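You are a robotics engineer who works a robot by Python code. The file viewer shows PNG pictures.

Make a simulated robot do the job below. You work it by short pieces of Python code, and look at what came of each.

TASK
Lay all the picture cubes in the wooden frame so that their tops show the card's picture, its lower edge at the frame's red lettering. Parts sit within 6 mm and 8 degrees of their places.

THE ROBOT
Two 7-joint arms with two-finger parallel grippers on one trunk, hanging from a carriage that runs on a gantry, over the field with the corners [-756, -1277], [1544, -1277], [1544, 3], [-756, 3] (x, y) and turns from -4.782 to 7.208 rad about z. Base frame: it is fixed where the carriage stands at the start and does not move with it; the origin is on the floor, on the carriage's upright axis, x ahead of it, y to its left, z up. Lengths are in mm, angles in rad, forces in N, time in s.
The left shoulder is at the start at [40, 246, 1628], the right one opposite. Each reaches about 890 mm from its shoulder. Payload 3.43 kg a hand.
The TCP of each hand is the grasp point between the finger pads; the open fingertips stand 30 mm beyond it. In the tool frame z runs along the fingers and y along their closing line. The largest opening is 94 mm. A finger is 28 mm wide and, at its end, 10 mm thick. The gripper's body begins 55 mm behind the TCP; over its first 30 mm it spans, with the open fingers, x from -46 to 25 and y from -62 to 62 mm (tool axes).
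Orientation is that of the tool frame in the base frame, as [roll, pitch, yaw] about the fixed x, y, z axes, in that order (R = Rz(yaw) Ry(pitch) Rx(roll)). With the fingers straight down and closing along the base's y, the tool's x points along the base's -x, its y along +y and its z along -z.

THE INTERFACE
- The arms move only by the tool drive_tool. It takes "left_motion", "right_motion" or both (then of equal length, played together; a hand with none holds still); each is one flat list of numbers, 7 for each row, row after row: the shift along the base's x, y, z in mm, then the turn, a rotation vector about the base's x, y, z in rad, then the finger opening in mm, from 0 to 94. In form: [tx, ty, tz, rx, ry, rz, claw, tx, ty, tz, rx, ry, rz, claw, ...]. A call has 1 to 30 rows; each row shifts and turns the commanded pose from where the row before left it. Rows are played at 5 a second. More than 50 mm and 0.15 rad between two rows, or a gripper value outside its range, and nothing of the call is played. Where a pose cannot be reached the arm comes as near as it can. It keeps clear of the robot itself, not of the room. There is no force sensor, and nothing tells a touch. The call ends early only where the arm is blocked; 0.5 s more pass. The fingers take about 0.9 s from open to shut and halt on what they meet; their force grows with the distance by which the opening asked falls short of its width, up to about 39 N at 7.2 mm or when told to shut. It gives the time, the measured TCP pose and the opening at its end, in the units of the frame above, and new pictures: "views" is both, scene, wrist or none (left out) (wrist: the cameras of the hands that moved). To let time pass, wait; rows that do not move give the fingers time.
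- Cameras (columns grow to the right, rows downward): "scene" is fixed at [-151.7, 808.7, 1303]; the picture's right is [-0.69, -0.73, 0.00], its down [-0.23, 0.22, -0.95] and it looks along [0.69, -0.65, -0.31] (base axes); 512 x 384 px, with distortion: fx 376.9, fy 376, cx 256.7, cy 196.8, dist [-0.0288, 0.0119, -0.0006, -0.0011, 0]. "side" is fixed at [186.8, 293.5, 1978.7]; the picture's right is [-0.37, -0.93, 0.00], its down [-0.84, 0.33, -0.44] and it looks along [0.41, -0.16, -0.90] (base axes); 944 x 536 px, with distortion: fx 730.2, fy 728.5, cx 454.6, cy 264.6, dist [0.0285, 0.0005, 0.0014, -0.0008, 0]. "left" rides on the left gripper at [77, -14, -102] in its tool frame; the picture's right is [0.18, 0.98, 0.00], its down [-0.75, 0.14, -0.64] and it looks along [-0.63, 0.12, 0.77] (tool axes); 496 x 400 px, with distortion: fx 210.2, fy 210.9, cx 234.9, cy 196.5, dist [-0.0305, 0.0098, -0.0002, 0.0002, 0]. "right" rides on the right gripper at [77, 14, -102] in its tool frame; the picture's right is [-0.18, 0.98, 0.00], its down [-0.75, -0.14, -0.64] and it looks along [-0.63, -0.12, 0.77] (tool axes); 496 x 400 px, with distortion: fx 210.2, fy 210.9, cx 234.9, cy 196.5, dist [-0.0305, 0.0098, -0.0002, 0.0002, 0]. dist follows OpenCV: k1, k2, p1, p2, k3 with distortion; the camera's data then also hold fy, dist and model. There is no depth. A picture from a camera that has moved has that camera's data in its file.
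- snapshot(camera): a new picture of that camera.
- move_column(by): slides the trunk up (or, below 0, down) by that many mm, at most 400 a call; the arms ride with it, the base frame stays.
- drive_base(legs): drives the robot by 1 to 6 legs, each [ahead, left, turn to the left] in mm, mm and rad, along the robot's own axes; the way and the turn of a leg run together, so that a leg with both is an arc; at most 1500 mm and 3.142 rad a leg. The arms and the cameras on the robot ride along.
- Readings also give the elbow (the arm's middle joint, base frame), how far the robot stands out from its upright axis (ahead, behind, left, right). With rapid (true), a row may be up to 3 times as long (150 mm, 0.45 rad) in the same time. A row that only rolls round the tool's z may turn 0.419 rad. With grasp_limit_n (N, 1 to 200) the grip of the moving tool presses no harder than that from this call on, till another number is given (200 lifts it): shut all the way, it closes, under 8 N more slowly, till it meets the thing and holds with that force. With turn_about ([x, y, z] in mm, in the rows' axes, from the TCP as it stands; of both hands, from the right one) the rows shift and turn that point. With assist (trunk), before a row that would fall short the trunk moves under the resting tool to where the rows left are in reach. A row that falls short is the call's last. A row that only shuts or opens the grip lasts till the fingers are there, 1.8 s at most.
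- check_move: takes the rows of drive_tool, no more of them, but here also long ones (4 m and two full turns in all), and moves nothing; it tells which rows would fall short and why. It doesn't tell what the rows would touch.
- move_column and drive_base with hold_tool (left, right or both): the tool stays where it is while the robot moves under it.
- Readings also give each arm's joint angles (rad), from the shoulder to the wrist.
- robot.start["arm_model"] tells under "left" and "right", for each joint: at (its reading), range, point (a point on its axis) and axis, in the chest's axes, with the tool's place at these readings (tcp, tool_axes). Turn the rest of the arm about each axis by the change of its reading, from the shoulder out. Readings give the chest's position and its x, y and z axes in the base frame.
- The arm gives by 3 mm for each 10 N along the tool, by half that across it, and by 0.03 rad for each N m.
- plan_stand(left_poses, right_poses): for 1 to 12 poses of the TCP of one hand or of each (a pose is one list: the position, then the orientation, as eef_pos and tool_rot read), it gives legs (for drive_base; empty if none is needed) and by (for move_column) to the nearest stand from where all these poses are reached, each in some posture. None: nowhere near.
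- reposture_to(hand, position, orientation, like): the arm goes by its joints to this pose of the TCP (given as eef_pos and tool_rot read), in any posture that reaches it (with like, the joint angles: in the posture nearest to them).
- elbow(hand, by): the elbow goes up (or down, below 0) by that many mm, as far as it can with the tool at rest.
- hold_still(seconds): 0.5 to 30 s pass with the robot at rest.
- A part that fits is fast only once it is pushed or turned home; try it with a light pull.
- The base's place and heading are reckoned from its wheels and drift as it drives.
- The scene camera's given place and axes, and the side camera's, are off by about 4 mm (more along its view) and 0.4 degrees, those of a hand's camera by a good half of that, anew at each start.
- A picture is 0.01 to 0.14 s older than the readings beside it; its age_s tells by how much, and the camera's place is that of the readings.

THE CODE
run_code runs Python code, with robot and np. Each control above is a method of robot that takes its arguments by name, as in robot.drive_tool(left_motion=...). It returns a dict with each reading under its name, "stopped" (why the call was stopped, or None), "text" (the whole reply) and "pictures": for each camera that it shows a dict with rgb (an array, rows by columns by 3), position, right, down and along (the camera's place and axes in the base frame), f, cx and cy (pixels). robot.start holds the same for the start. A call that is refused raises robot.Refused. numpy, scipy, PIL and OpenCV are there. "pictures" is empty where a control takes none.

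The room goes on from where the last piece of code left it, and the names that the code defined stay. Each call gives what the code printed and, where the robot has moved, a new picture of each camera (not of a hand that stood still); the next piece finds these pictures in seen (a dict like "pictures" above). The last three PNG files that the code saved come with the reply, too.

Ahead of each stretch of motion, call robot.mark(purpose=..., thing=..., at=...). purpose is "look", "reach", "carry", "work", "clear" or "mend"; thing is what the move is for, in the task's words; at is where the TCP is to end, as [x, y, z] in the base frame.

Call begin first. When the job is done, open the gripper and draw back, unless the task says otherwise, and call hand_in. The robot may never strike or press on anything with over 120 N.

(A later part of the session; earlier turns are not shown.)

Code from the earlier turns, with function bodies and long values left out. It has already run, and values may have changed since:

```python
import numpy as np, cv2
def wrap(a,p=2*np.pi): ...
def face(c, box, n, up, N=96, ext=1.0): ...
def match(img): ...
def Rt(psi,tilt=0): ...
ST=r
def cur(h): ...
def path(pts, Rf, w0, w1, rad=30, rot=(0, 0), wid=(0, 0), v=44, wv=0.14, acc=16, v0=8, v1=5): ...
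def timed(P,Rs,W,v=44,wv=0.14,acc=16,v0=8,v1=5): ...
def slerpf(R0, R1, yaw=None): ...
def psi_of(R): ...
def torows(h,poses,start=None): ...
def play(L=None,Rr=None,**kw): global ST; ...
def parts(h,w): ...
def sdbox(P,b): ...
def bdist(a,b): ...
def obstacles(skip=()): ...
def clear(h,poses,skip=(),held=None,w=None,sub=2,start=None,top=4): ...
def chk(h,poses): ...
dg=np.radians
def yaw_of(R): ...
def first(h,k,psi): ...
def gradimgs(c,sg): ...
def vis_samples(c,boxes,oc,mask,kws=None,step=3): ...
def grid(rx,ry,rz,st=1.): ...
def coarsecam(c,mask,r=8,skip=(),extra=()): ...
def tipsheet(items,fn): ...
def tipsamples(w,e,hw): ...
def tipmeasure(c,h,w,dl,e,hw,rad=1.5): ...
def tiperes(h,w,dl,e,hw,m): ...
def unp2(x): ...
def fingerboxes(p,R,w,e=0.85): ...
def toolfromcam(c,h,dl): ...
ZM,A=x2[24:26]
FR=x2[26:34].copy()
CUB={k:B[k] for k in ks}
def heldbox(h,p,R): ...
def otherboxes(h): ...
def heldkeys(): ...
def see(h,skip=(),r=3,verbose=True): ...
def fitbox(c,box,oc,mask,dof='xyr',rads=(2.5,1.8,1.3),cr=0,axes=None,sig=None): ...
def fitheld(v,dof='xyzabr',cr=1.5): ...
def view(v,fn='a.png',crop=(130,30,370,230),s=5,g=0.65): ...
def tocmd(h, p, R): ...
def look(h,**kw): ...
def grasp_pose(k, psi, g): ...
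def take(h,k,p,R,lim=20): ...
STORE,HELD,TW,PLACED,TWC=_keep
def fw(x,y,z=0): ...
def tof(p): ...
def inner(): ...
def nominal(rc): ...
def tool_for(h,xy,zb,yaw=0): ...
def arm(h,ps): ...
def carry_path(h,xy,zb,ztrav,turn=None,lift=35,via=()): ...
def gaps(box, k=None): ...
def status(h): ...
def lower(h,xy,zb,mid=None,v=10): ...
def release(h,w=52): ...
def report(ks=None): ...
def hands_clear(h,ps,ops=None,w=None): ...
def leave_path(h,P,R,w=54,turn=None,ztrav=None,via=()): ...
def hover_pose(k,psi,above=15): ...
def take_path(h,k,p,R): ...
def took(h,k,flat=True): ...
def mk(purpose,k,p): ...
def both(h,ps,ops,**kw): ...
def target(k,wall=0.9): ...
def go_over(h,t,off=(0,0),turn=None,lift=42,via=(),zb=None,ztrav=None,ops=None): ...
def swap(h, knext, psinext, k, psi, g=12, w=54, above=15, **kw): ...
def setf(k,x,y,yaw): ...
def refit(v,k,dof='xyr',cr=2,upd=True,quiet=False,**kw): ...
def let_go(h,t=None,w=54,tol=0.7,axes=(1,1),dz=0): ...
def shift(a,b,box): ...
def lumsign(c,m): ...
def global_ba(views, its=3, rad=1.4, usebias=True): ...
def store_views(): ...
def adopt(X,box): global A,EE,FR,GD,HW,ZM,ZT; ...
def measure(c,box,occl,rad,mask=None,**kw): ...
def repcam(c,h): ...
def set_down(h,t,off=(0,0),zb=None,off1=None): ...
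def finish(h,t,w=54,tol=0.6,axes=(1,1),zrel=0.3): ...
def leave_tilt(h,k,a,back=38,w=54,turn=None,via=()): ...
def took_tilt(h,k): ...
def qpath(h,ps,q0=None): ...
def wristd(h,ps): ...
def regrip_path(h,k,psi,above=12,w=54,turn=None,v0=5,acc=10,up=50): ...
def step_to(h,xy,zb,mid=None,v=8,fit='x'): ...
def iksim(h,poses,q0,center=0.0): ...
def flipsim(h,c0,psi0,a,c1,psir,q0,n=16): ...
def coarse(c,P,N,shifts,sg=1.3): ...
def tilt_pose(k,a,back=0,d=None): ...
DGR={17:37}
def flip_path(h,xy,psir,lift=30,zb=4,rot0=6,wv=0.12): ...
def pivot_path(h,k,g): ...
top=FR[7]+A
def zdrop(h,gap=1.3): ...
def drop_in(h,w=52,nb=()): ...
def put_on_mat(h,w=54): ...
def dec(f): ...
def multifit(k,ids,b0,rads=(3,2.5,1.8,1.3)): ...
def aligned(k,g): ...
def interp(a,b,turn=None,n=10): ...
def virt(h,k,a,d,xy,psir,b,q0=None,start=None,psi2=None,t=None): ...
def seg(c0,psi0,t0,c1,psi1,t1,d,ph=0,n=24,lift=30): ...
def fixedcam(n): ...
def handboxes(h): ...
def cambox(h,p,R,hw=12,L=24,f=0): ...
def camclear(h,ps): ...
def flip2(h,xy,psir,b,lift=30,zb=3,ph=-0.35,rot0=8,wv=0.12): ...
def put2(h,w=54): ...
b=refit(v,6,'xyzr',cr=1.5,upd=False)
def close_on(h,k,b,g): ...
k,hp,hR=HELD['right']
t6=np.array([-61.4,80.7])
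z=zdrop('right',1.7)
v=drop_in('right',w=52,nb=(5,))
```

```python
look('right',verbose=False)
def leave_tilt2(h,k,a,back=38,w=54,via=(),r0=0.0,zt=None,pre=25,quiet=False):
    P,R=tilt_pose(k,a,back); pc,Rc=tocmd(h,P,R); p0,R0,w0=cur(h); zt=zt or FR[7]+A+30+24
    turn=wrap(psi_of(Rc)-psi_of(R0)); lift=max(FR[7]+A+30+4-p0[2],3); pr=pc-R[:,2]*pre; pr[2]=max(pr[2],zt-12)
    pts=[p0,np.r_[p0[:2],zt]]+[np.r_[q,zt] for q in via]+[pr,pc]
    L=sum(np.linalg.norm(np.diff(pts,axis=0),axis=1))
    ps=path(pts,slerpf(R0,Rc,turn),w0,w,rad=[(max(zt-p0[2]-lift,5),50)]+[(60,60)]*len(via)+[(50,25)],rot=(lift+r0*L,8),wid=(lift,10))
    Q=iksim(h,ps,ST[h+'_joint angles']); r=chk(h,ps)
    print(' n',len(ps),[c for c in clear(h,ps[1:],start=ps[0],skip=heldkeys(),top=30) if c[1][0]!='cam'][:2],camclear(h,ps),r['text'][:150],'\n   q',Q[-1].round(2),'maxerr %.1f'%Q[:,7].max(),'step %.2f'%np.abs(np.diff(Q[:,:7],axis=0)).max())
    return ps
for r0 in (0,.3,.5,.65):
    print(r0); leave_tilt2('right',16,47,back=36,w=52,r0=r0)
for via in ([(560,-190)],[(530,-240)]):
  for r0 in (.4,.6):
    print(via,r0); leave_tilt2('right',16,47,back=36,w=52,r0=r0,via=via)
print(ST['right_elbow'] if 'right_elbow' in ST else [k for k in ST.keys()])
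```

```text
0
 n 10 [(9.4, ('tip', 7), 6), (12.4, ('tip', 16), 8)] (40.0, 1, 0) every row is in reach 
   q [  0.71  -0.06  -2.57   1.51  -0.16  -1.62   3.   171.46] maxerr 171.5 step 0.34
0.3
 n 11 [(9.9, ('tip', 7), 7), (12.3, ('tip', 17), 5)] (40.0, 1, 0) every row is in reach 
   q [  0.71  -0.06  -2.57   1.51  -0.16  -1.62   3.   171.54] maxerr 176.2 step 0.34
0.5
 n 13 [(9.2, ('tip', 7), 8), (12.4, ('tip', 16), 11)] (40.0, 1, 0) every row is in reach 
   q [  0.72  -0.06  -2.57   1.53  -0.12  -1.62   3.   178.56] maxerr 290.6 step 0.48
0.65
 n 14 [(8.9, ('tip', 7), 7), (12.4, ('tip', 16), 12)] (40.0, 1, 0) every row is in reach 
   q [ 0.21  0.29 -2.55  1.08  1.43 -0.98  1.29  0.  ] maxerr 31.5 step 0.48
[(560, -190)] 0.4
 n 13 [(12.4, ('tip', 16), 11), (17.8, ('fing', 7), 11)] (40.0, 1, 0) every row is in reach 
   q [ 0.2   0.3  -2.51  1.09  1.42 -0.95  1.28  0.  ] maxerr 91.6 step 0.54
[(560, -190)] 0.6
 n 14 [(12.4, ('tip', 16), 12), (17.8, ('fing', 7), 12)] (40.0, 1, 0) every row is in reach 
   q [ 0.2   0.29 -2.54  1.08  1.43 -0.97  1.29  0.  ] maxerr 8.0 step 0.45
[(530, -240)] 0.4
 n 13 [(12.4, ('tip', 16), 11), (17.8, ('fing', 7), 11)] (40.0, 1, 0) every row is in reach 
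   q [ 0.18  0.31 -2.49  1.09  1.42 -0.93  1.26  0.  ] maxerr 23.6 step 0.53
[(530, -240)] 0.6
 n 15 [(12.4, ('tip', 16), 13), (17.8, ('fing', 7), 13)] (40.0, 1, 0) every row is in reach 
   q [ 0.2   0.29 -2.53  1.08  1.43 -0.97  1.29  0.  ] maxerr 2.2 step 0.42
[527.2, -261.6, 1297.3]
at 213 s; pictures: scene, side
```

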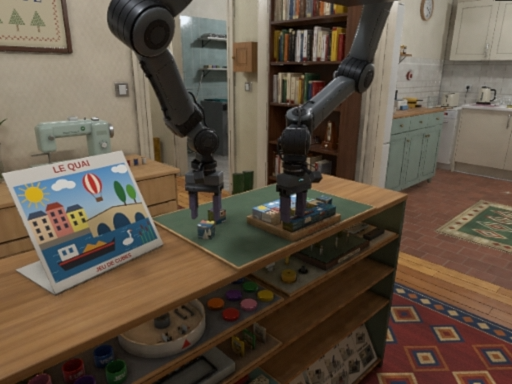

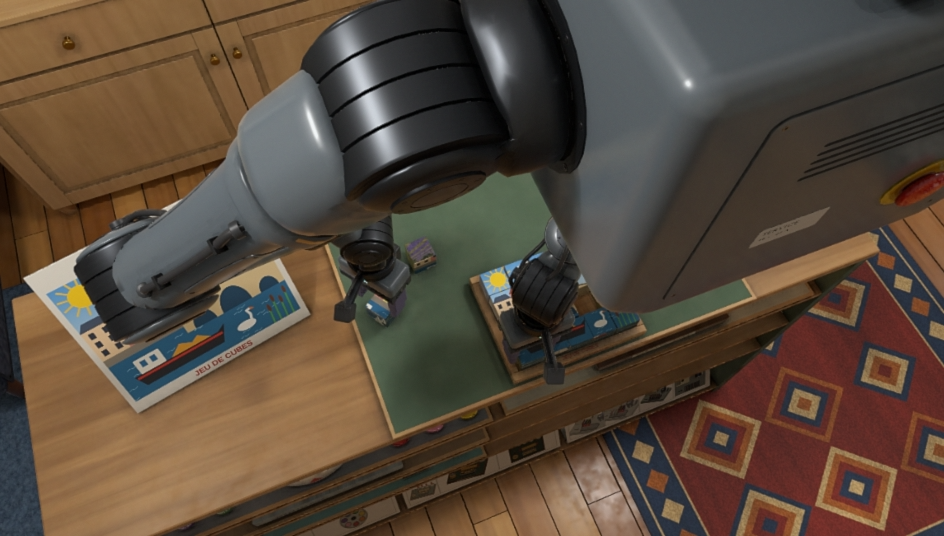

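```python
ps=leave_tilt2('right',16,47,back=36,w=52,r0=.5,via=[(545,-200)])
r=chk('right',ps); print({k:(v if k!='pictures' else None) for k,v in r.items()})
dec(iksim)
c1=np.r_[655,-268,ZM+24]; pf=seg(np.array([723.5,-63.8,877.9]),-4,39,c1,110,-44,34,-.25,n=28)
for cen in (0,.02,.05,.1,.2):
    print(cen,iksim('right',pf,[0.6,0.07,-2.3,1.09,0.18,-1.11,2.2],center=cen)[-1].round(2),iksim('right',ps,ST['right_joint angles'],center=cen)[-1].round(2))
```

```text
n 13 [(12.4, ('tip', 16), 11), (17.8, ('fing', 7), 11)] (40.0, 1, 0) every row is in reach 
   q [ 0.2   0.3  -2.52  1.09  1.42 -0.96  1.28  0.  ] maxerr 39.6 step 0.54
{'stopped': None, 'text': 'every row is in reach', 'every row is in reach': '', 'pictures': None}
iksim : np .array|self ST 'chest position' [] ()1 =>ch; np .array|self ST 'chest axes' [] ()1 =>Rc; np .array|self AM h [] 'range' [] ()1 =>rg; np .array|self q0 float ()2 =>q; L0 =>out; poses get_iter for_iter unpack_s =>P, Q; =>_; Rc, P ch - @ =>p, Rc; Q @ =>R; range 8 ()1 get_iter for_iter =>k; fk h, q ()2 unpack_s =>pp; =>RR; =>pts; =>axs; np .r_ p, pp - 300 / rv R RR .T @ ()1 T2 [] =>e; np .vstack|self np .cross|self axs pp pts - ()2 .T 300 / axs .T L2 ()1 =>J; J .T np .linalg .solve|self J J .T @ 0.0001 np .eye|self 6 ()1 * + e ()2 @ =>dq; dq min 1 0.3 max 1e-09 np .abs|self dq ()1 .max|self () ()2 / ()2 *= =>dq; np .clip|self q dq + rg None None S2 0 T2 [] rg None None S2 1 T2 [] ()3 =>q; JKWARD end_for ; out .append|self np .r_ q np .linalg .norm|self fk h, q ()2 0 [] p - ()1 T2 [] ()1 ; JKWARD end_for ; np .array|self out ()1 return_v 

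0 [ 0.66 -0.15 -2.57  0.82 -1.23 -0.62  1.3   0.2 ] [ 0.2   0.3  -2.52  1.09  1.42 -0.96  1.28  0.  ]
0.02 [ 0.66 -0.15 -2.57  0.82 -1.23 -0.62  1.3   0.2 ] [ 0.2   0.3  -2.52  1.09  1.42 -0.96  1.28  0.  ]
0.05 [ 0.66 -0.15 -2.57  0.82 -1.23 -0.62  1.3   0.2 ] [ 0.2   0.3  -2.52  1.09  1.42 -0.96  1.28  0.  ]
0.1 [ 0.66 -0.15 -2.57  0.82 -1.23 -0.62  1.3   0.2 ] [ 0.2   0.3  -2.52  1.09  1.42 -0.96  1.28  0.  ]
0.2 [ 0.66 -0.15 -2.57  0.82 -1.23 -0.62  1.3   0.2 ] [ 0.2   0.3  -2.52  1.09  1.42 -0.96  1.28  0.  ]
at 213 s; pictures: scene, side
```

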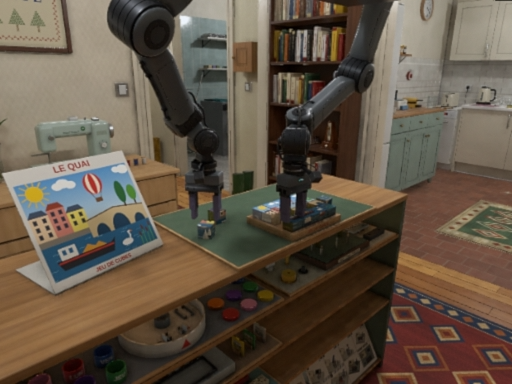

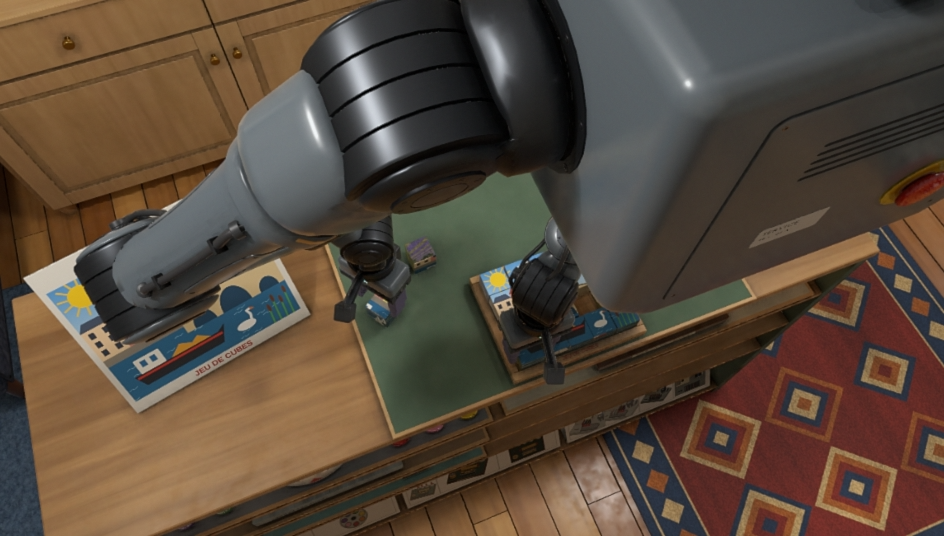

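```python
h='right'; look(h,verbose=False)
P,R=tilt_pose(16,45,36); pc,Rc=tocmd(h,P,R); p0,R0,w0=cur(h); zt=top+30+28
pr=pc-R[:,2]*20; pr[2]=zt-14
pts=[p0,np.r_[p0[:2],zt],np.r_[530,-205,zt],pr,pc]; L=sum(np.linalg.norm(np.diff(pts,axis=0),axis=1))
ps=path(pts,slerpf(R0,Rc,wrap(psi_of(Rc)-psi_of(R0))),w0,52,rad=[(20,50),(70,15),(15,15)],rot=(0.55*L,5),wid=(5,10),wv=0.11)
Q=iksim(h,ps,ST[h+'_joint angles']); cl=[c for c in clear(h,ps[1:],start=ps[0],top=30) if c[1][0]!='cam'][:3]; r=chk(h,ps)
print(len(ps),cl,r['text'],Q[-1].round(2),Q[:,7].max().round(1),np.array([p[0] for p in ps]).round().tolist())
assert cl[0][0]>11 and r['text']=='every row is in reach'
mk('reach',16,tilt_pose(16,45)[0]); play(Rr=ps)
v=look('right'); refit(v,16); view(v,'a.png',crop=(100,30,400,250),s=4); print(match(face(v['c'],CUB[16],(0,0,1),(1,0,0)))[:2])
```

```text
15 [(12.5, ('tip', 16), 13), (18.1, ('fing', 7), 13), (18.7, ('fing', 15), 13)] every row is in reach [ 0.24  0.3  -2.55  1.15  1.4  -0.99  1.3   0.  ] 37.6 [[499.0, 51.0, 954.0], [502.0, 25.0, 965.0], [507.0, -15.0, 966.0], [512.0, -56.0, 966.0], [517.0, -97.0, 966.0], [521.0, -131.0, 966.0], [523.0, -145.0, 966.0], [524.0, -158.0, 966.0], [525.0, -172.0, 965.0], [525.0, -186.0, 964.0], [522.0, -199.0, 962.0], [513.0, -198.0, 954.0], [511.0, -196.0, 945.0], [516.0, -195.0, 937.0], [521.0, -195.0, 928.0]]
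t=216.9 right n=15 read-cmd [-0.7 -4.1 -1. ] [-0.    -0.    -0.003] w 52.4 q [ 0.18  0.36 -2.4   1.16  1.37 -0.87  1.22] cz 1628.5
see right: n=869 med=0.28 vis-read [ 0.21 -0.88  0.55] [-0.001 -0.001  0.   ] tool-cmd [-0.43 -2.91 -0.36] [ 0.    -0.001  0.003]
 cube 16: n=144 med=0.23 moved [-0.19 -0.06  0.  ] [ 0.    0.   -0.22] sd [0.26 0.25 0.01] WEAK
[(np.float32(0.91980654), (2, 3), 0), (np.float32(0.51554763), (2, 2), 0)]
at 217 s; pictures: scene, right, side, a.png
```

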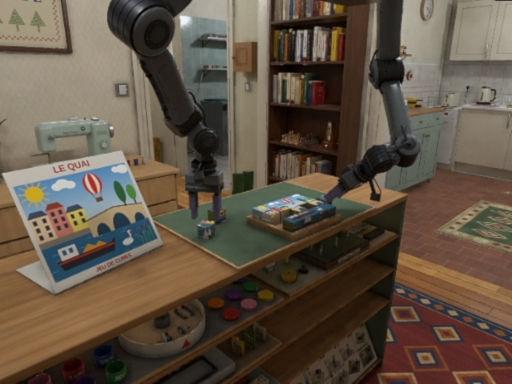

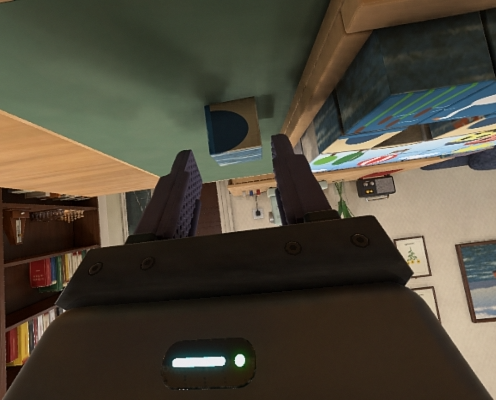

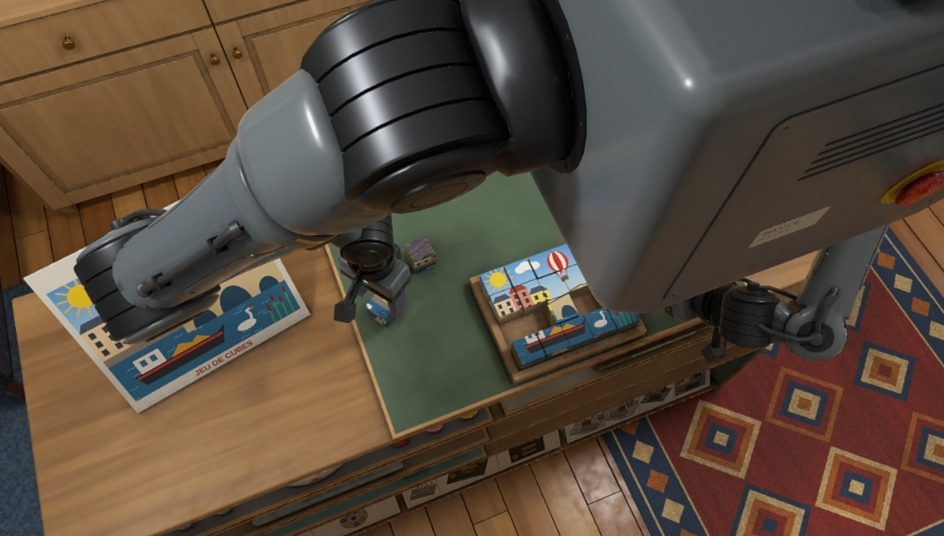

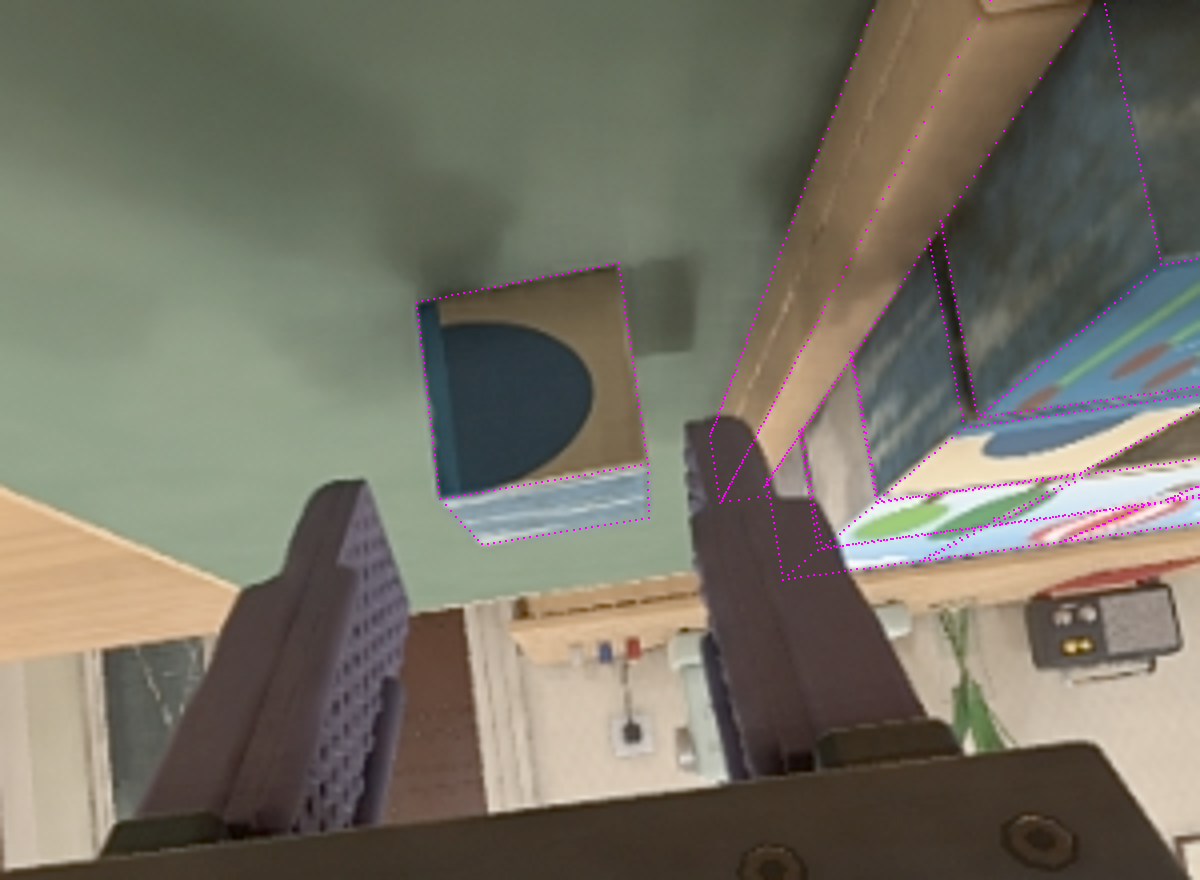

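```python
p,R=tilt_pose(16,45); pt=take_path('right',16,p,R); print(camclear('right',pt),[c for c in clear('right',pt[:-1],skip=[16],top=30) if c[1][0]!='cam'][:3],chk('right',pt)['text'])
mk('reach',16,p); play(Rr=pt,grasp_limit_n=20)
v=took_tilt('right',16); view(v,'a.png',crop=(100,30,400,250),s=4)
for xy,psir,ph in [((560,-265),110,0),((560,-265),110,-.2),((600,-265),110,0),((600,-265),115,.15),((540,-265),110,.15)]: flip2('right',xy,psir,43,ph=ph,lift=36)
```

```text
take clear [(3.4, ('tip', 16), 1), (3.4, ('fing', 16), 2), (7.5, ('fing', 'rim2'), 3)]
(40.0, 1, 0) [(7.5, ('fing', 'rim2'), 3), (10.6, ('tip', 'rim2'), 4), (13.0, ('tip', 'mat'), 4)] every row is in reach
t=219.2 right n=6 read-cmd [-2.2 -2.4 -0.2] [-0.002  0.001 -0.002] w 39.2 q [ 0.12  0.37 -2.19  1.06  1.2  -0.73  1.26] cz 1627.6
see right: n=337 med=0.24 vis-read [0.86 0.3  0.28] [-0.001 -0.001  0.001] tool-cmd [-0.9  -2.   -0.73] [-0.004 -0.001  0.   ]
 cube was at [-0.58 -0.77 34.03] squared by [ 0.29  0.   -0.09]
 flip (560, -265) 110 n 24 rest 2.0 [(13.7, ('fing', 'rim2'), 0), (15.0, ('tip', 'rim2'), 0), (17.4, ('fing', 15), 0), (17.9, ('tip', 'mat'), 23)] cam (40.0, 1, 0) every row is in reach 
  q [ 0.5  -0.02 -2.28  0.93 -1.35 -0.99  1.35  0.  ] step 0.19 minq4 0.93 (99,)
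 flip (560, -265) 110 n 26 rest 2.0 [(13.7, ('fing', 'rim2'), 0), (15.1, ('tip', 'rim2'), 0), (17.4, ('fing', 15), 0), (17.9, ('tip', 'mat'), 25)] cam (40.0, 1, 0) every row is in reach 
  q [ 0.51 -0.05 -2.36  0.93 -1.35 -0.92  1.39  0.  ] step 0.2 minq4 0.93 (99,)
 flip (600, -265) 110 n 24 rest 2.0 [(13.8, ('fing', 'rim2'), 0), (15.0, ('tip', 'rim2'), 0), (17.4, ('fing', 15), 0), (17.9, ('tip', 'mat'), 23)] cam (40.0, 1, 0) every row is in reach 
  q [ 0.56 -0.04 -2.31  0.91 -1.31 -0.91  1.28  0.  ] step 0.2 minq4 0.91 (99,)
 flip (600, -265) 115 n 26 rest 2.0 [(13.7, ('fing', 'rim2'), 0), (15.0, ('tip', 'rim2'), 0), (17.3, ('fing', 15), 0), (17.9, ('tip', 'mat'), 25)] cam (40.0, 1, 0) every row is in reach 
  q [ 0.55  0.   -2.28  0.95 -1.29 -1.02  1.2   0.  ] step 0.26 minq4 0.95 (99,)
 flip (540, -265) 110 n 25 rest 2.0 [(13.7, ('fing', 'rim2'), 0), (15.0, ('tip', 'rim2'), 0), (17.3, ('fing', 15), 0), (17.9, ('tip', 'mat'), 24)] cam (40.0, 1, 0) every row is in reach 
  q [ 0.49 -0.07 -2.39  0.94 -1.37 -0.92  1.45  0.  ] step 0.26 minq4 0.94 (99,)
at 219 s; pictures: scene, right, side, a.png
```

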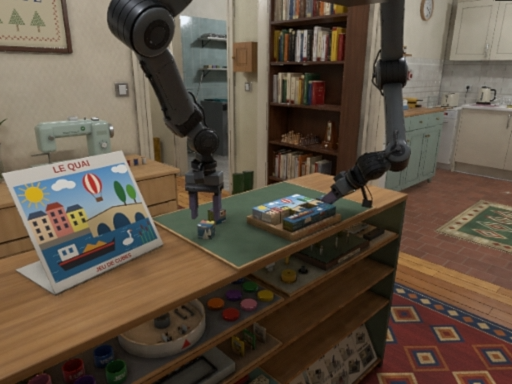

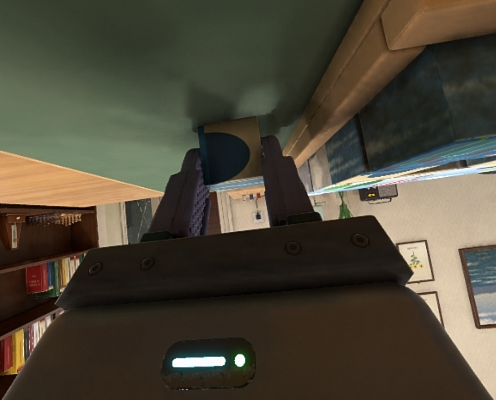

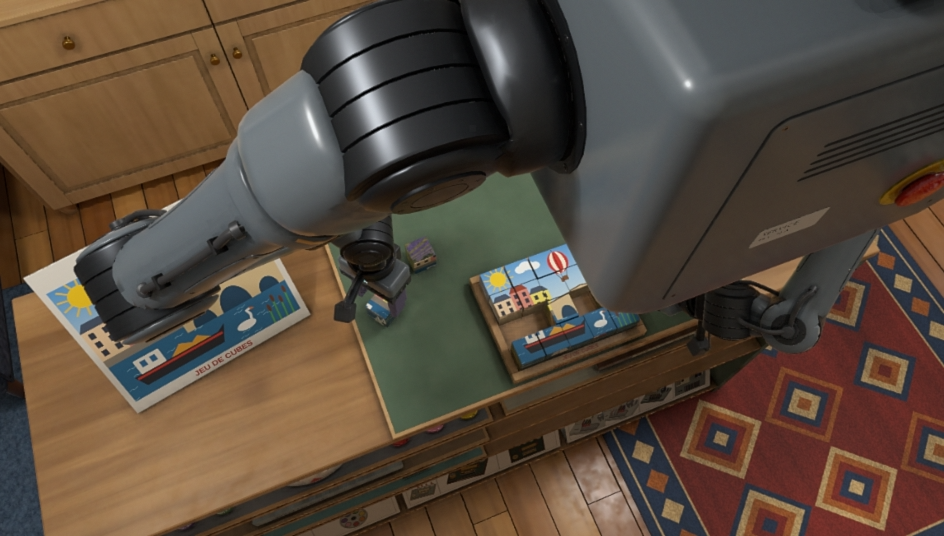

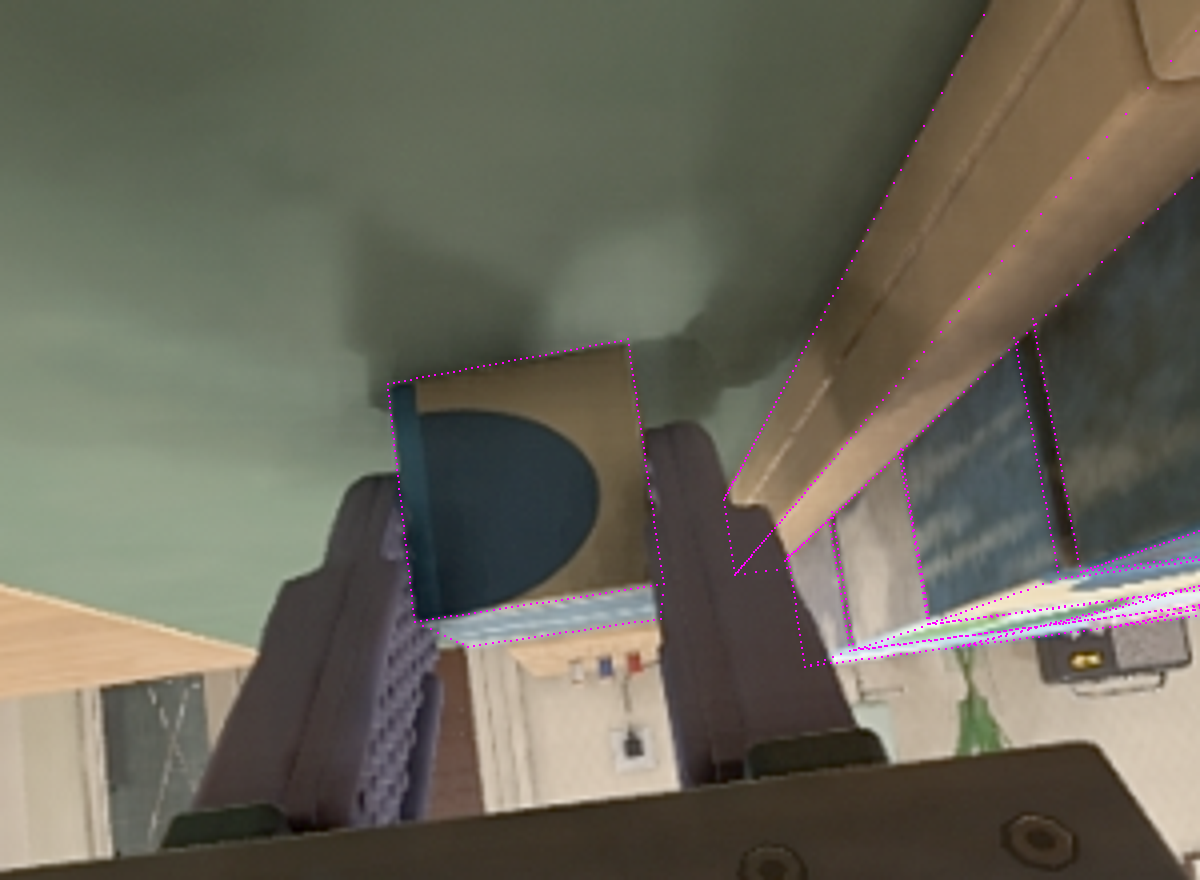

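```python
ps=flip2('right',(590,-268),112,43,ph=0,lift=36)
mk('work',16,ps[-1][0]); play(Rr=ps)
v=look('right'); H0=HELD['right']; fitheld(v,'xzb',cr=1.5)
b=heldbox('right',*TW['right']); print('low',b[0][2]-np.abs(b[1][2]).sum()*A/2-ZM,b[1][:,2].round(3))
view(v,'a.png',crop=(100,30,400,250),s=4)
```

```text
flip (590, -268) 112 n 24 rest 2.0 [(13.8, ('fing', 'rim2'), 0), (15.0, ('tip', 'rim2'), 0), (17.4, ('fing', 15), 0), (17.9, ('tip', 'mat'), 23)] cam (40.0, 1, 0) every row is in reach 
  q [ 0.55 -0.02 -2.33  0.94 -1.31 -0.95  1.29  0.  ] step 0.19 minq4 0.94 (99,)
t=224.5 right n=24 read-cmd [-1.8 -0.8  0.4] [ 0.004 -0.002  0.007] w 39.2 q [ 0.49  0.07 -2.13  0.96 -1.29 -1.14  1.14] cz 1627.5
see right: n=0 med=nan vis-read [0. 0. 0.] [0. 0. 0.] tool-cmd [-2.57 -0.97 -0.6 ] [ 0.003 -0.002  0.009]
 held 16: n=114 med=0.10 at [-1.27 -0.   34.99] was [-0.58  0.   34.03] skew [ 0.   -0.25 -0.  ] sd [0.183 0.324 0.004]
low 1.7480191645793184 [ 0.013 -0.04   0.999]
at 224 s; pictures: scene, right, side, a.png
```

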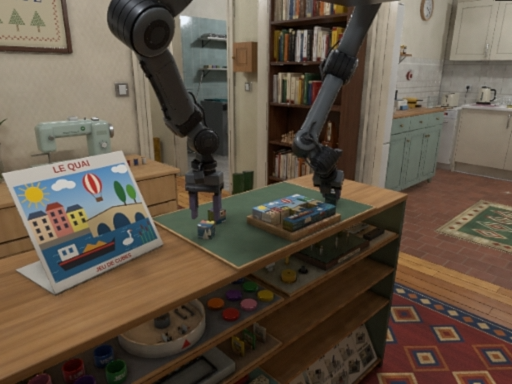

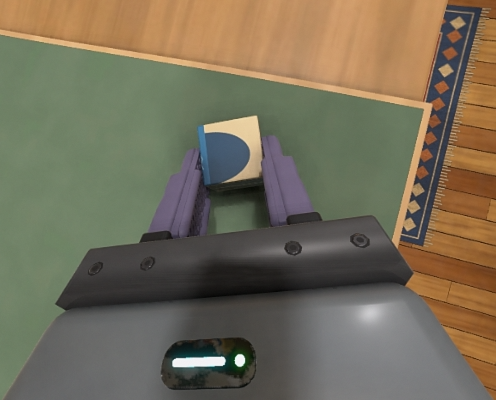

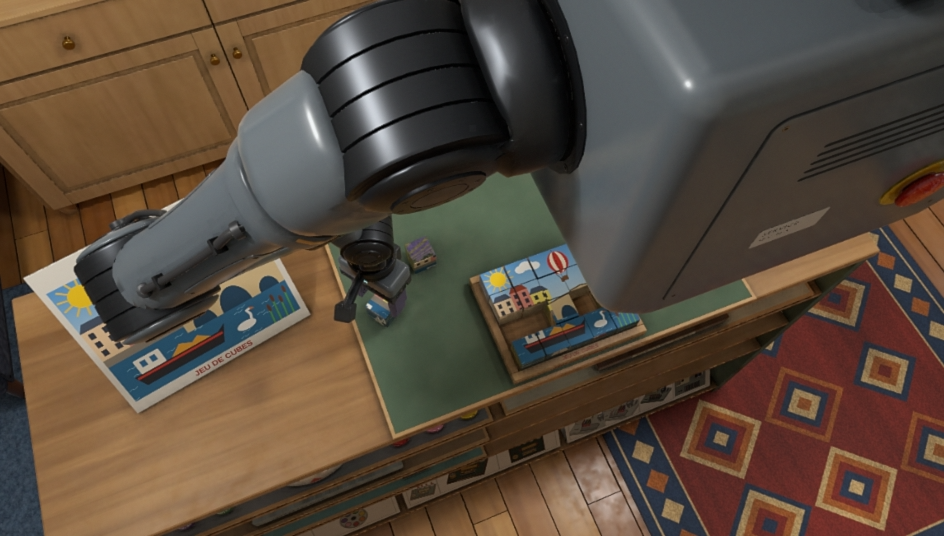

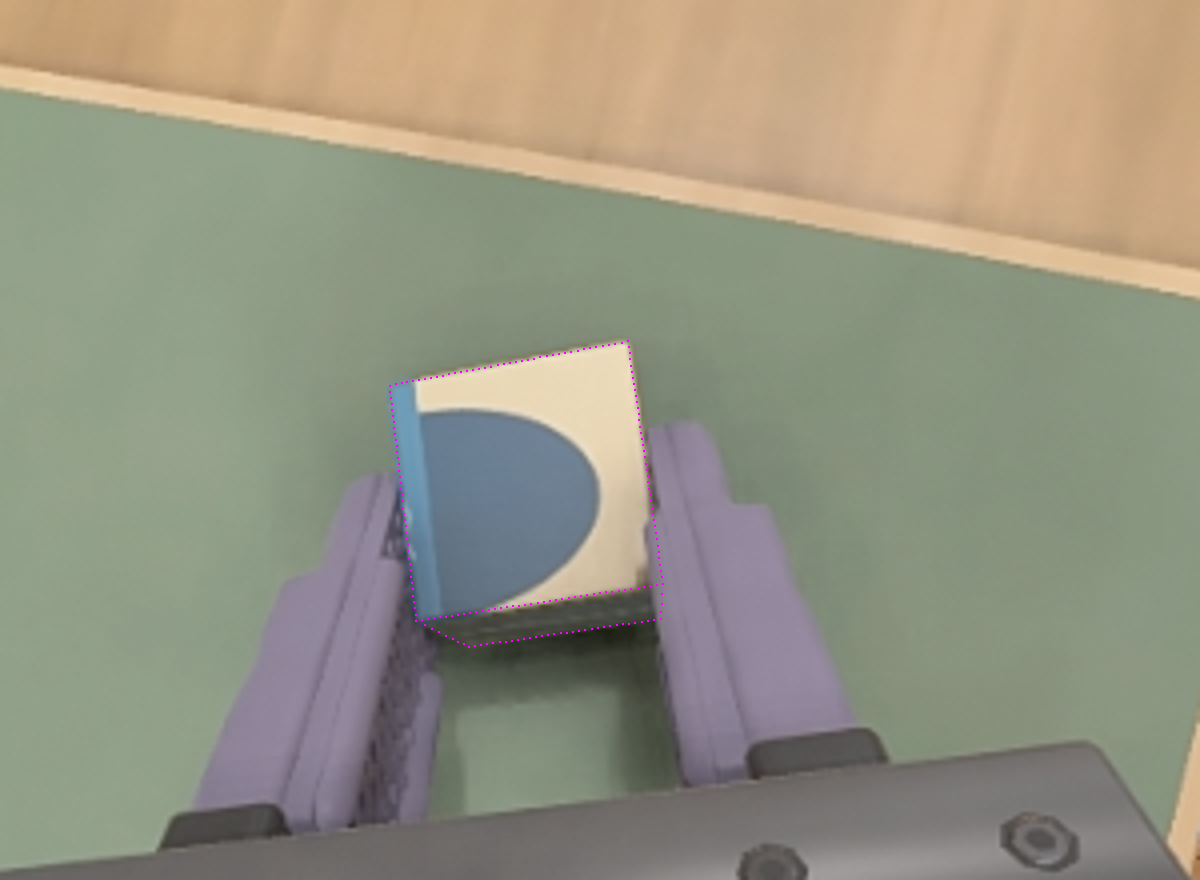

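```python
v=put2('right'); view(v,'a.png',crop=(100,30,400,250),s=4)
print(match(face(v['c'],CUB[16],(0,0,1),(1,0,0)))[:2], np.degrees(yaw_of(CUB[16][1])))
ps=pivot_path('right',16,8.3)
P2,R2,_=ps[-1]; p4=interp((P2,R2),(fw(-20.5,-40,top+33),Rt(dg(270))),dg(270)-psi_of(R2),n=20)
print(chk('right',ps+p4)['text'],iksim('right',ps+p4,ST['right_joint angles'])[-1].round(2))
```

```text
t=225.3 right n=2 read-cmd [-1.  -1.5 -1. ] [ 0.004 -0.002  0.007] w 54.2 q [ 0.48  0.08 -2.1   0.95 -1.26 -1.16  1.1 ] cz 1627.9
see right: n=0 med=nan vis-read [0. 0. 0.] [0. 0. 0.] tool-cmd [-3.08 -0.9  -1.83] [ 0.002 -0.002  0.006]
 cube 16: n=123 med=0.19 moved [-0.48 -0.13  0.  ] [0.   0.   0.29] sd [0.09 0.08 0.01] 
[(np.float32(0.98832804), (2, 3), 0), (np.float32(0.53381526), (2, 2), 0)] -157.42635083476935
 pivot n 9 [(4.1, ('tip', 16), 0), (4.1, ('fing', 16), 3), (16.8, ('tip', 'mat'), 0)] every row is in reach
every row is in reach [ 0.91 -0.11 -2.57  1.5  -0.63 -0.6  -1.49  1.68]
at 225 s; pictures: scene, right, side, a.png
```

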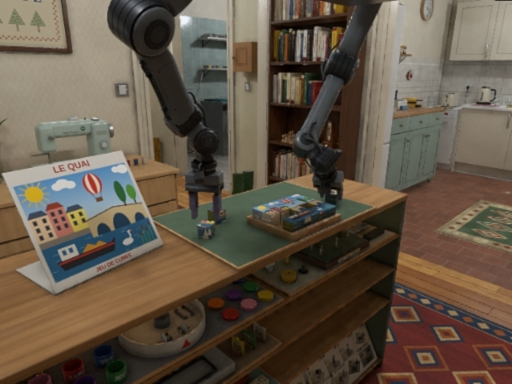

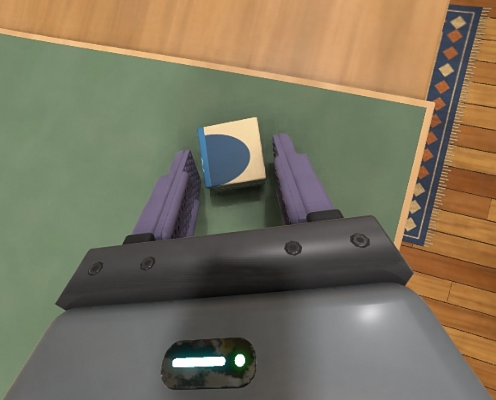

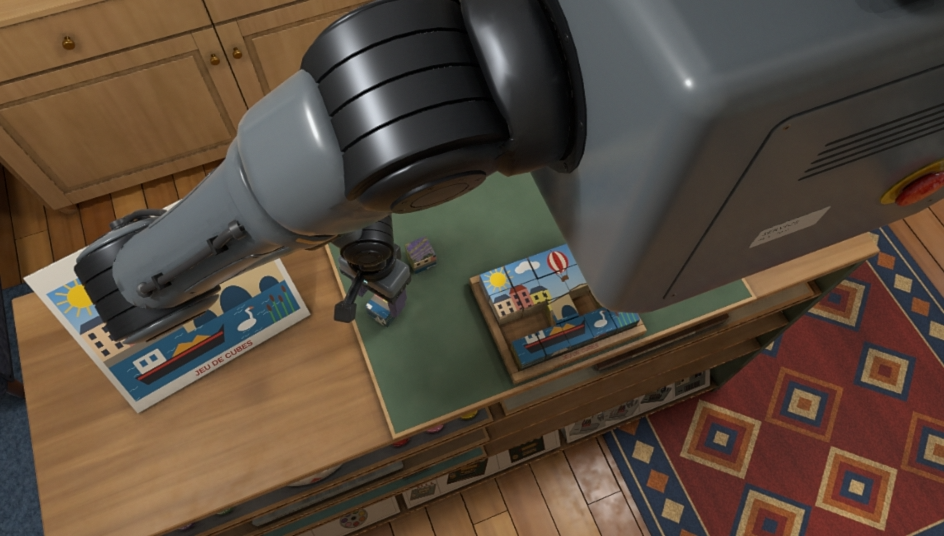

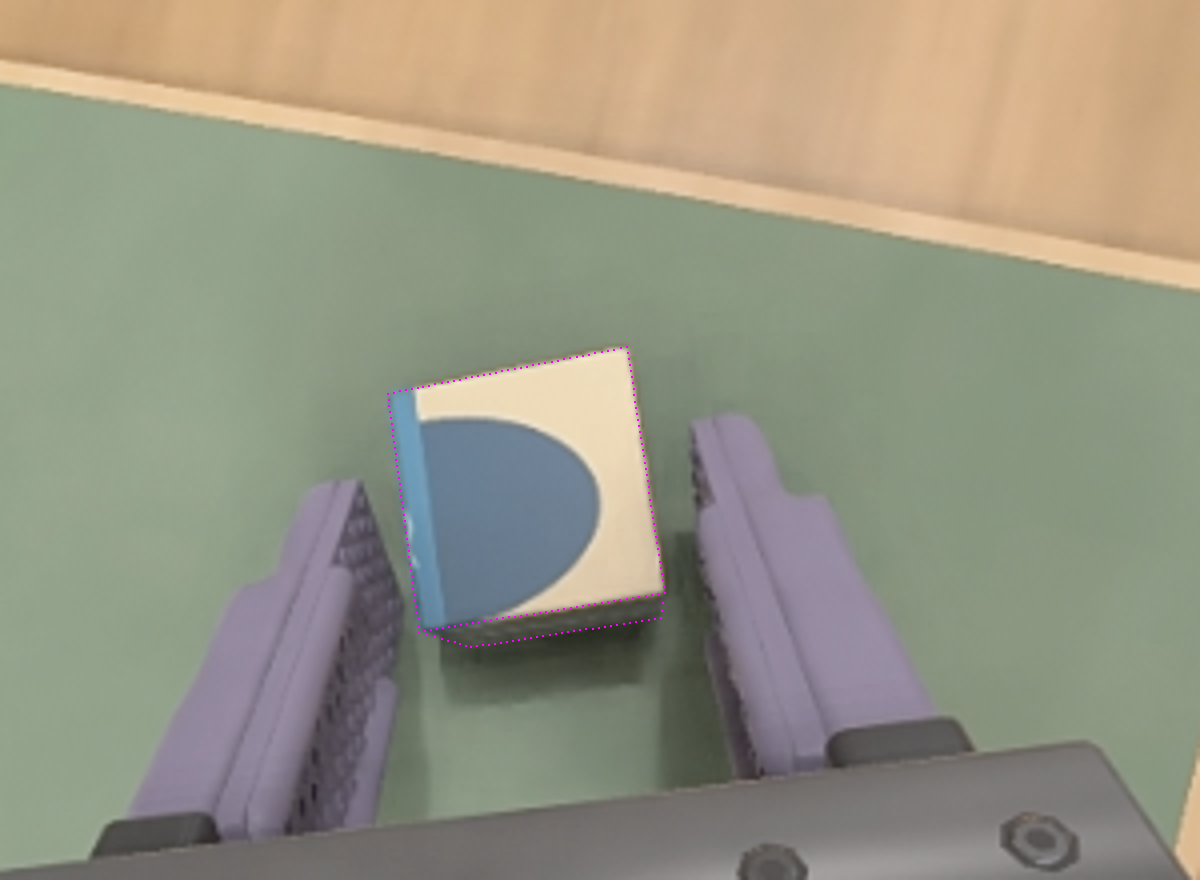

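```python
mk('reach',16,ps[-1][0]); play(Rr=ps)
v=look('right',skip=[16]); b=refit(v,16,'xyzr',cr=1.5,upd=False); p,R=TW['right']; rel=R.T@(b[0]-p); print('in tool',rel.round(2),'g',A/2+30-rel[2])
assert abs(rel[0])<4 and abs(rel[1])<4 and 4<A/2+30-rel[2]<12
v=close_on('right',16,b,7.7)
t16=np.array([-20.2,-40.3])
v=go_over('right',t16,off=(0,0),turn=dg(270)-psi_of(cur('right')[1]),zb=top+5)
fitheld(v,'xz',cr=1)
for k in (14,12,17,15,19,18): refit(v,k,cr=0,rads=(1.5,1.2),quiet=True)
report([14,12,17,15,19,18]); status('right'); view(v,'a.png',crop=(100,30,400,250),s=4)
```

```text
t=227.6 right n=9 read-cmd [-2.3 -2.4  0.5] [ 0.003 -0.002  0.003] w 54.2 q [ 0.76  0.66 -2.21  1.58 -0.36 -0.61  0.32] cz 1627.5
see right: n=0 med=nan vis-read [0. 0. 0.] [0. 0. 0.] tool-cmd [-2.26 -2.12 -0.13] [ 0.002 -0.002  0.005]
 cube 16: n=162 med=0.16 moved [ 0.79 -1.22 -0.21] [ 0.   0.  -0.1] sd [0.1  0.19 0.38 0.01] 
in tool [ 0.01 -0.12 43.32] g 6.395291872594889
t=228.8 right n=2 read-cmd [-1.3 -3.5 -0.2] [ 0.003 -0.003  0.004] w 39.2 q [ 0.74  0.67 -2.18  1.56 -0.36 -0.61  0.3 ] cz 1627.7
see right: n=0 med=nan vis-read [0. 0. 0.] [0. 0. 0.] tool-cmd [-1.19 -1.77 -0.67] [ 0.004 -0.001  0.006]
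 cube was at [-0.01  1.08 41.27] skew [0.21 0.15 0.28]
 held 16: n=116 med=0.15 at [-0.96 -0.   41.27] was [-0.01  0.   41.27] skew [0.   0.15 0.  ] sd [0.075]
 held 16: n=116 med=0.15 at [-0.87  0.   41.1 ] was [-0.96 -0.   41.27] skew [0.   0.15 0.  ] sd [0.21  0.393]
 carry n 24 turn 158 clear [(5.8, ('held', 12), 23), (5.8, ('held', 18), 23), (6.0, ('held', 14), 23), (6.6, ('held', 17), 23)] every row is in reach
 hands (99,)
t=234.2 right n=24 read-cmd [-1.1 -1.7 -0.3] [-0.005  0.001 -0.004] w 39.1 q [ 0.8   0.14 -2.23  1.61 -0.81 -0.8  -1.71] cz 1627.7
see right: n=585 med=0.32 vis-read [-0.58 -0.49 -0.22] [-0.001 -0.001 -0.002] tool-cmd [-2.35 -2.23 -1.35] [-0.004  0.001 -0.001]
 held 16: n=115 med=0.20 at [-0.86  0.   41.1 ] was [-0.87  0.   41.1 ] skew [0.   0.15 0.  ] sd [0.082]
 held in frame [-21.29 -40.76] bottom-floor 43.76 tips-tops 35.03 rot [-0.03 -0.12 -0.36] gaps far/near/left/right [3.1 1.  4.1 2.5]
 held 16: n=114 med=0.19 at [-0.87  0.   41.12] was [-0.86  0.   41.1 ] skew [0.   0.15 0.  ] sd [0.206 0.433]
 cube 14: n=114 med=0.12 moved [-0.15 -0.01  0.  ] [0.   0.   0.11] sd [0.08 0.06 0.01] 
 cube 12: n=56 med=0.11 moved [-0.06 -0.34  0.  ] [ 0.    0.   -0.56] sd [0.13 0.11 0.01] 
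 cube 19: n=121 med=0.29 moved [-0.05  0.04  0.  ] [ 0.    0.   -0.51] sd [0.12 0.11 0.01] 
 cube 18: n=87 med=0.11 moved [0.31 0.24 0.  ] [0.   0.   0.12] sd [0.08 0.1  0.01] 
  14 (2, 2) [-20.34   2.95] off nominal [0.2 3. ] yaw -0.17 gaps [ 1.1  1.8 80.6 46.3]
  12 (1, 3) [ 21.55 -40.93] off nominal [1.  0.2] yaw -0.12 gaps [ 1.3 44.   1.4  1.7]
  17 (3, 3) [-61.97 -41.61] off nominal [-0.3 -0.5] yaw -0.13 gaps [44.   1.1  1.3  1.4]
  15 (2, 4) [-19.27 -82.84] off nominal [ 1.3 -0.5] yaw 0.13 gaps [ 0.9  3.7 43.3  0.8]
  19 (3, 2) [-62.47  -0.86] off nominal [-0.8 -0.9] yaw -0.02 gaps [2.6 0.6 0.1 1.3]
  18 (1, 2) [20.3  -0.03] off nominal [-0.3 -0. ] yaw 0.01 gaps [ 2.7  1.1 -0.3  1.4]
 held in frame [-21.29 -40.77] bottom-floor 43.74 tips-tops 35.03 rot [-0.03 -0.12 -0.36] gaps far/near/left/right [3.2 1.  4.1 2.5]
at 234 s; pictures: scene, right, side, a.png
```

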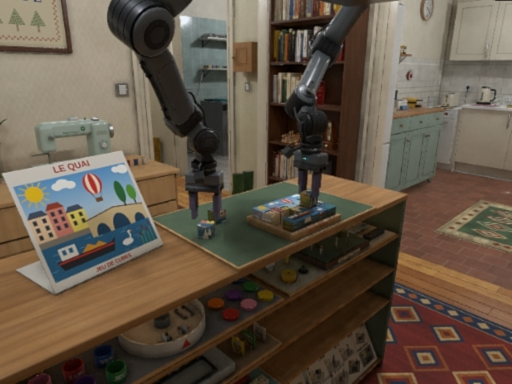

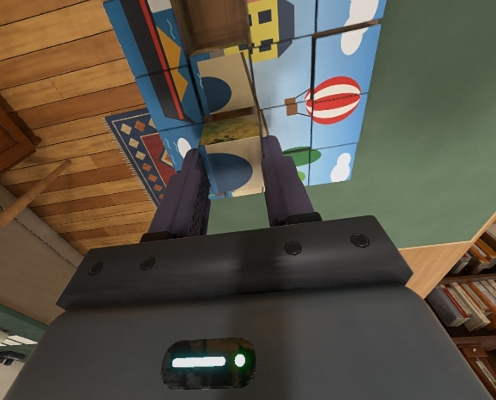

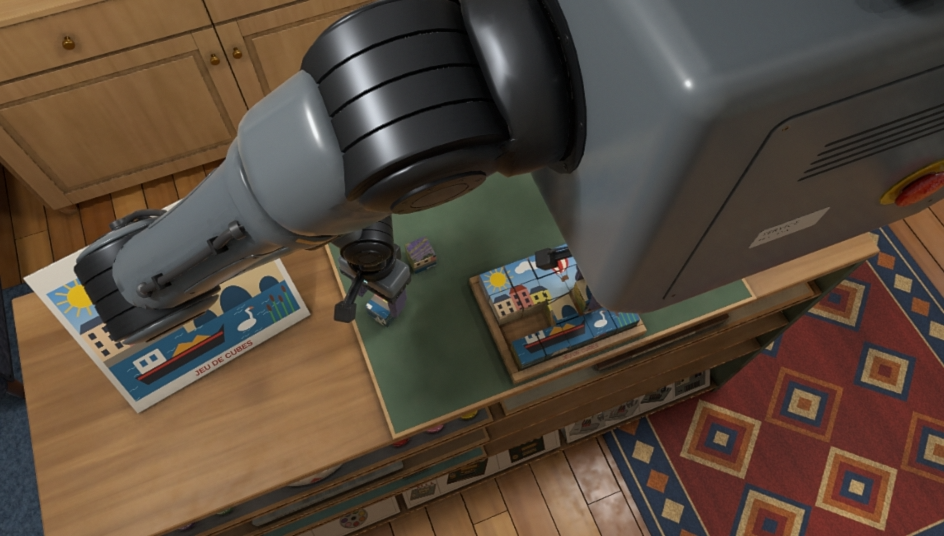

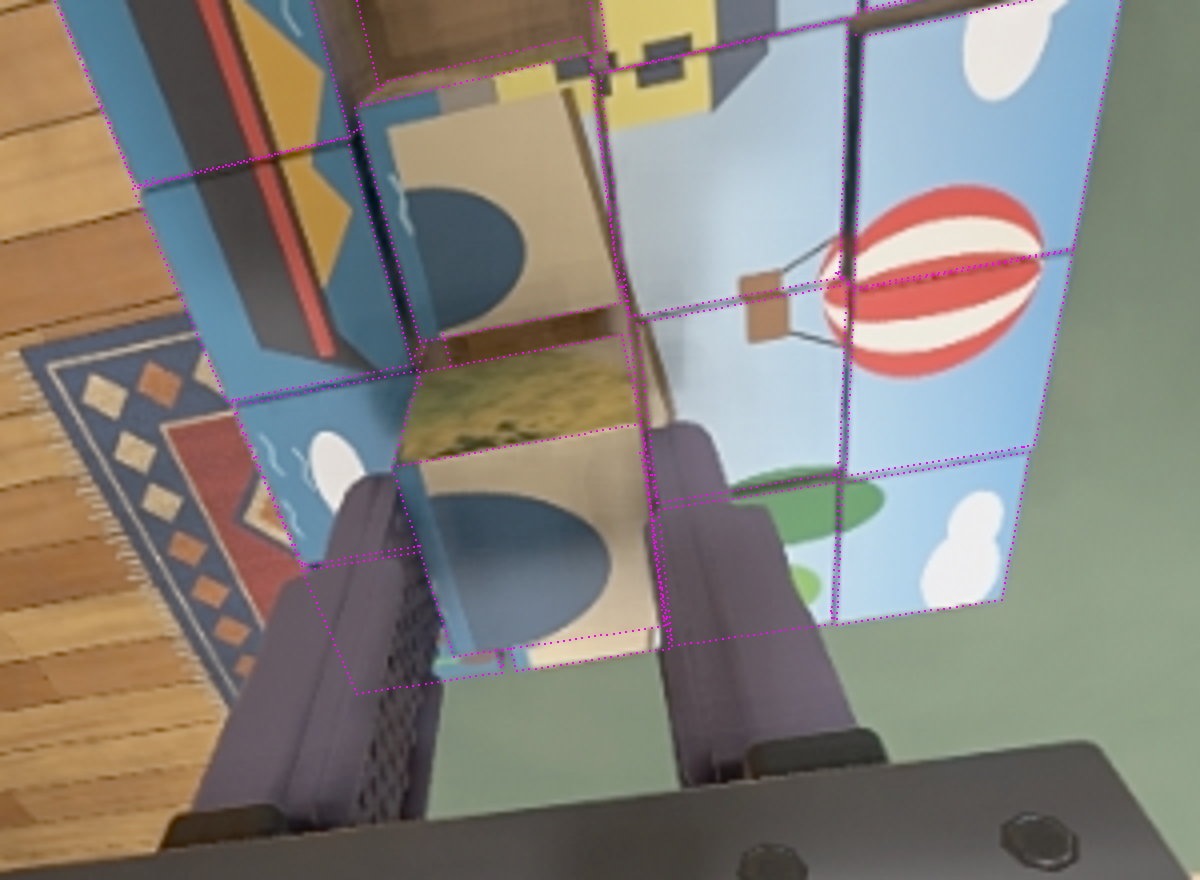

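```python
v=step_to('right',(-20.4,-40.7),top+1.0)
g=gaps(heldbox('right',*TW['right'])); c=tof(heldbox('right',*TW['right'])[0])[:2]
if g.min()>1.0:
    z=zdrop('right',1.8)
    v=step_to('right',(-20.2,-41.8),z,mid=[((-20.3,-40.8),top-5)],v=10)
view(v,'a.png',crop=(100,30,400,250),s=4)
```

```text
t=234.9 right n=2 read-cmd [-2.  -0.9 -1.5] [-0.004 -0.001 -0.   ] w 39.1 q [ 0.8   0.13 -2.24  1.6  -0.8  -0.79 -1.73] cz 1627.7
see right: n=584 med=0.27 vis-read [-1.14  0.55  0.53] [-0.    -0.001 -0.001] tool-cmd [-2.59 -2.39 -1.26] [-0.004 -0.002  0.001]
 held 16: n=110 med=0.19 at [-0.85  0.   41.12] was [-0.87  0.   41.12] skew [0.   0.15 0.  ] sd [0.083]
 held in frame [-20.53 -40.87] bottom-floor 40.52 tips-tops 31.80 rot [-0.04 -0.14  0.08] gaps far/near/left/right [2.5 1.9 4.3 2.4]
t=236.2 right n=5 read-cmd [-2.5 -2.2 -0.1] [ 0.002  0.003 -0.001] w 39.1 q [ 0.72  0.15 -2.22  1.49 -0.7  -0.77 -1.88] cz 1627.7
see right: n=633 med=0.27 vis-read [ 0.23 -0.2   0.07] [-0.001  0.    -0.002] tool-cmd [-2.52 -1.63 -0.98] [0.001 0.004 0.002]
 held 16: n=75 med=0.19 at [-0.81  0.   41.12] was [-0.85  0.   41.12] skew [0.   0.15 0.  ] sd [0.088]
 held in frame [-20.37 -40.77] bottom-floor 10.67 tips-tops 1.85 rot [0.31 0.33 0.07] gaps far/near/left/right [2.3 2.  4.1 2.5]
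at 236 s; pictures: scene, right, side, a.png
```

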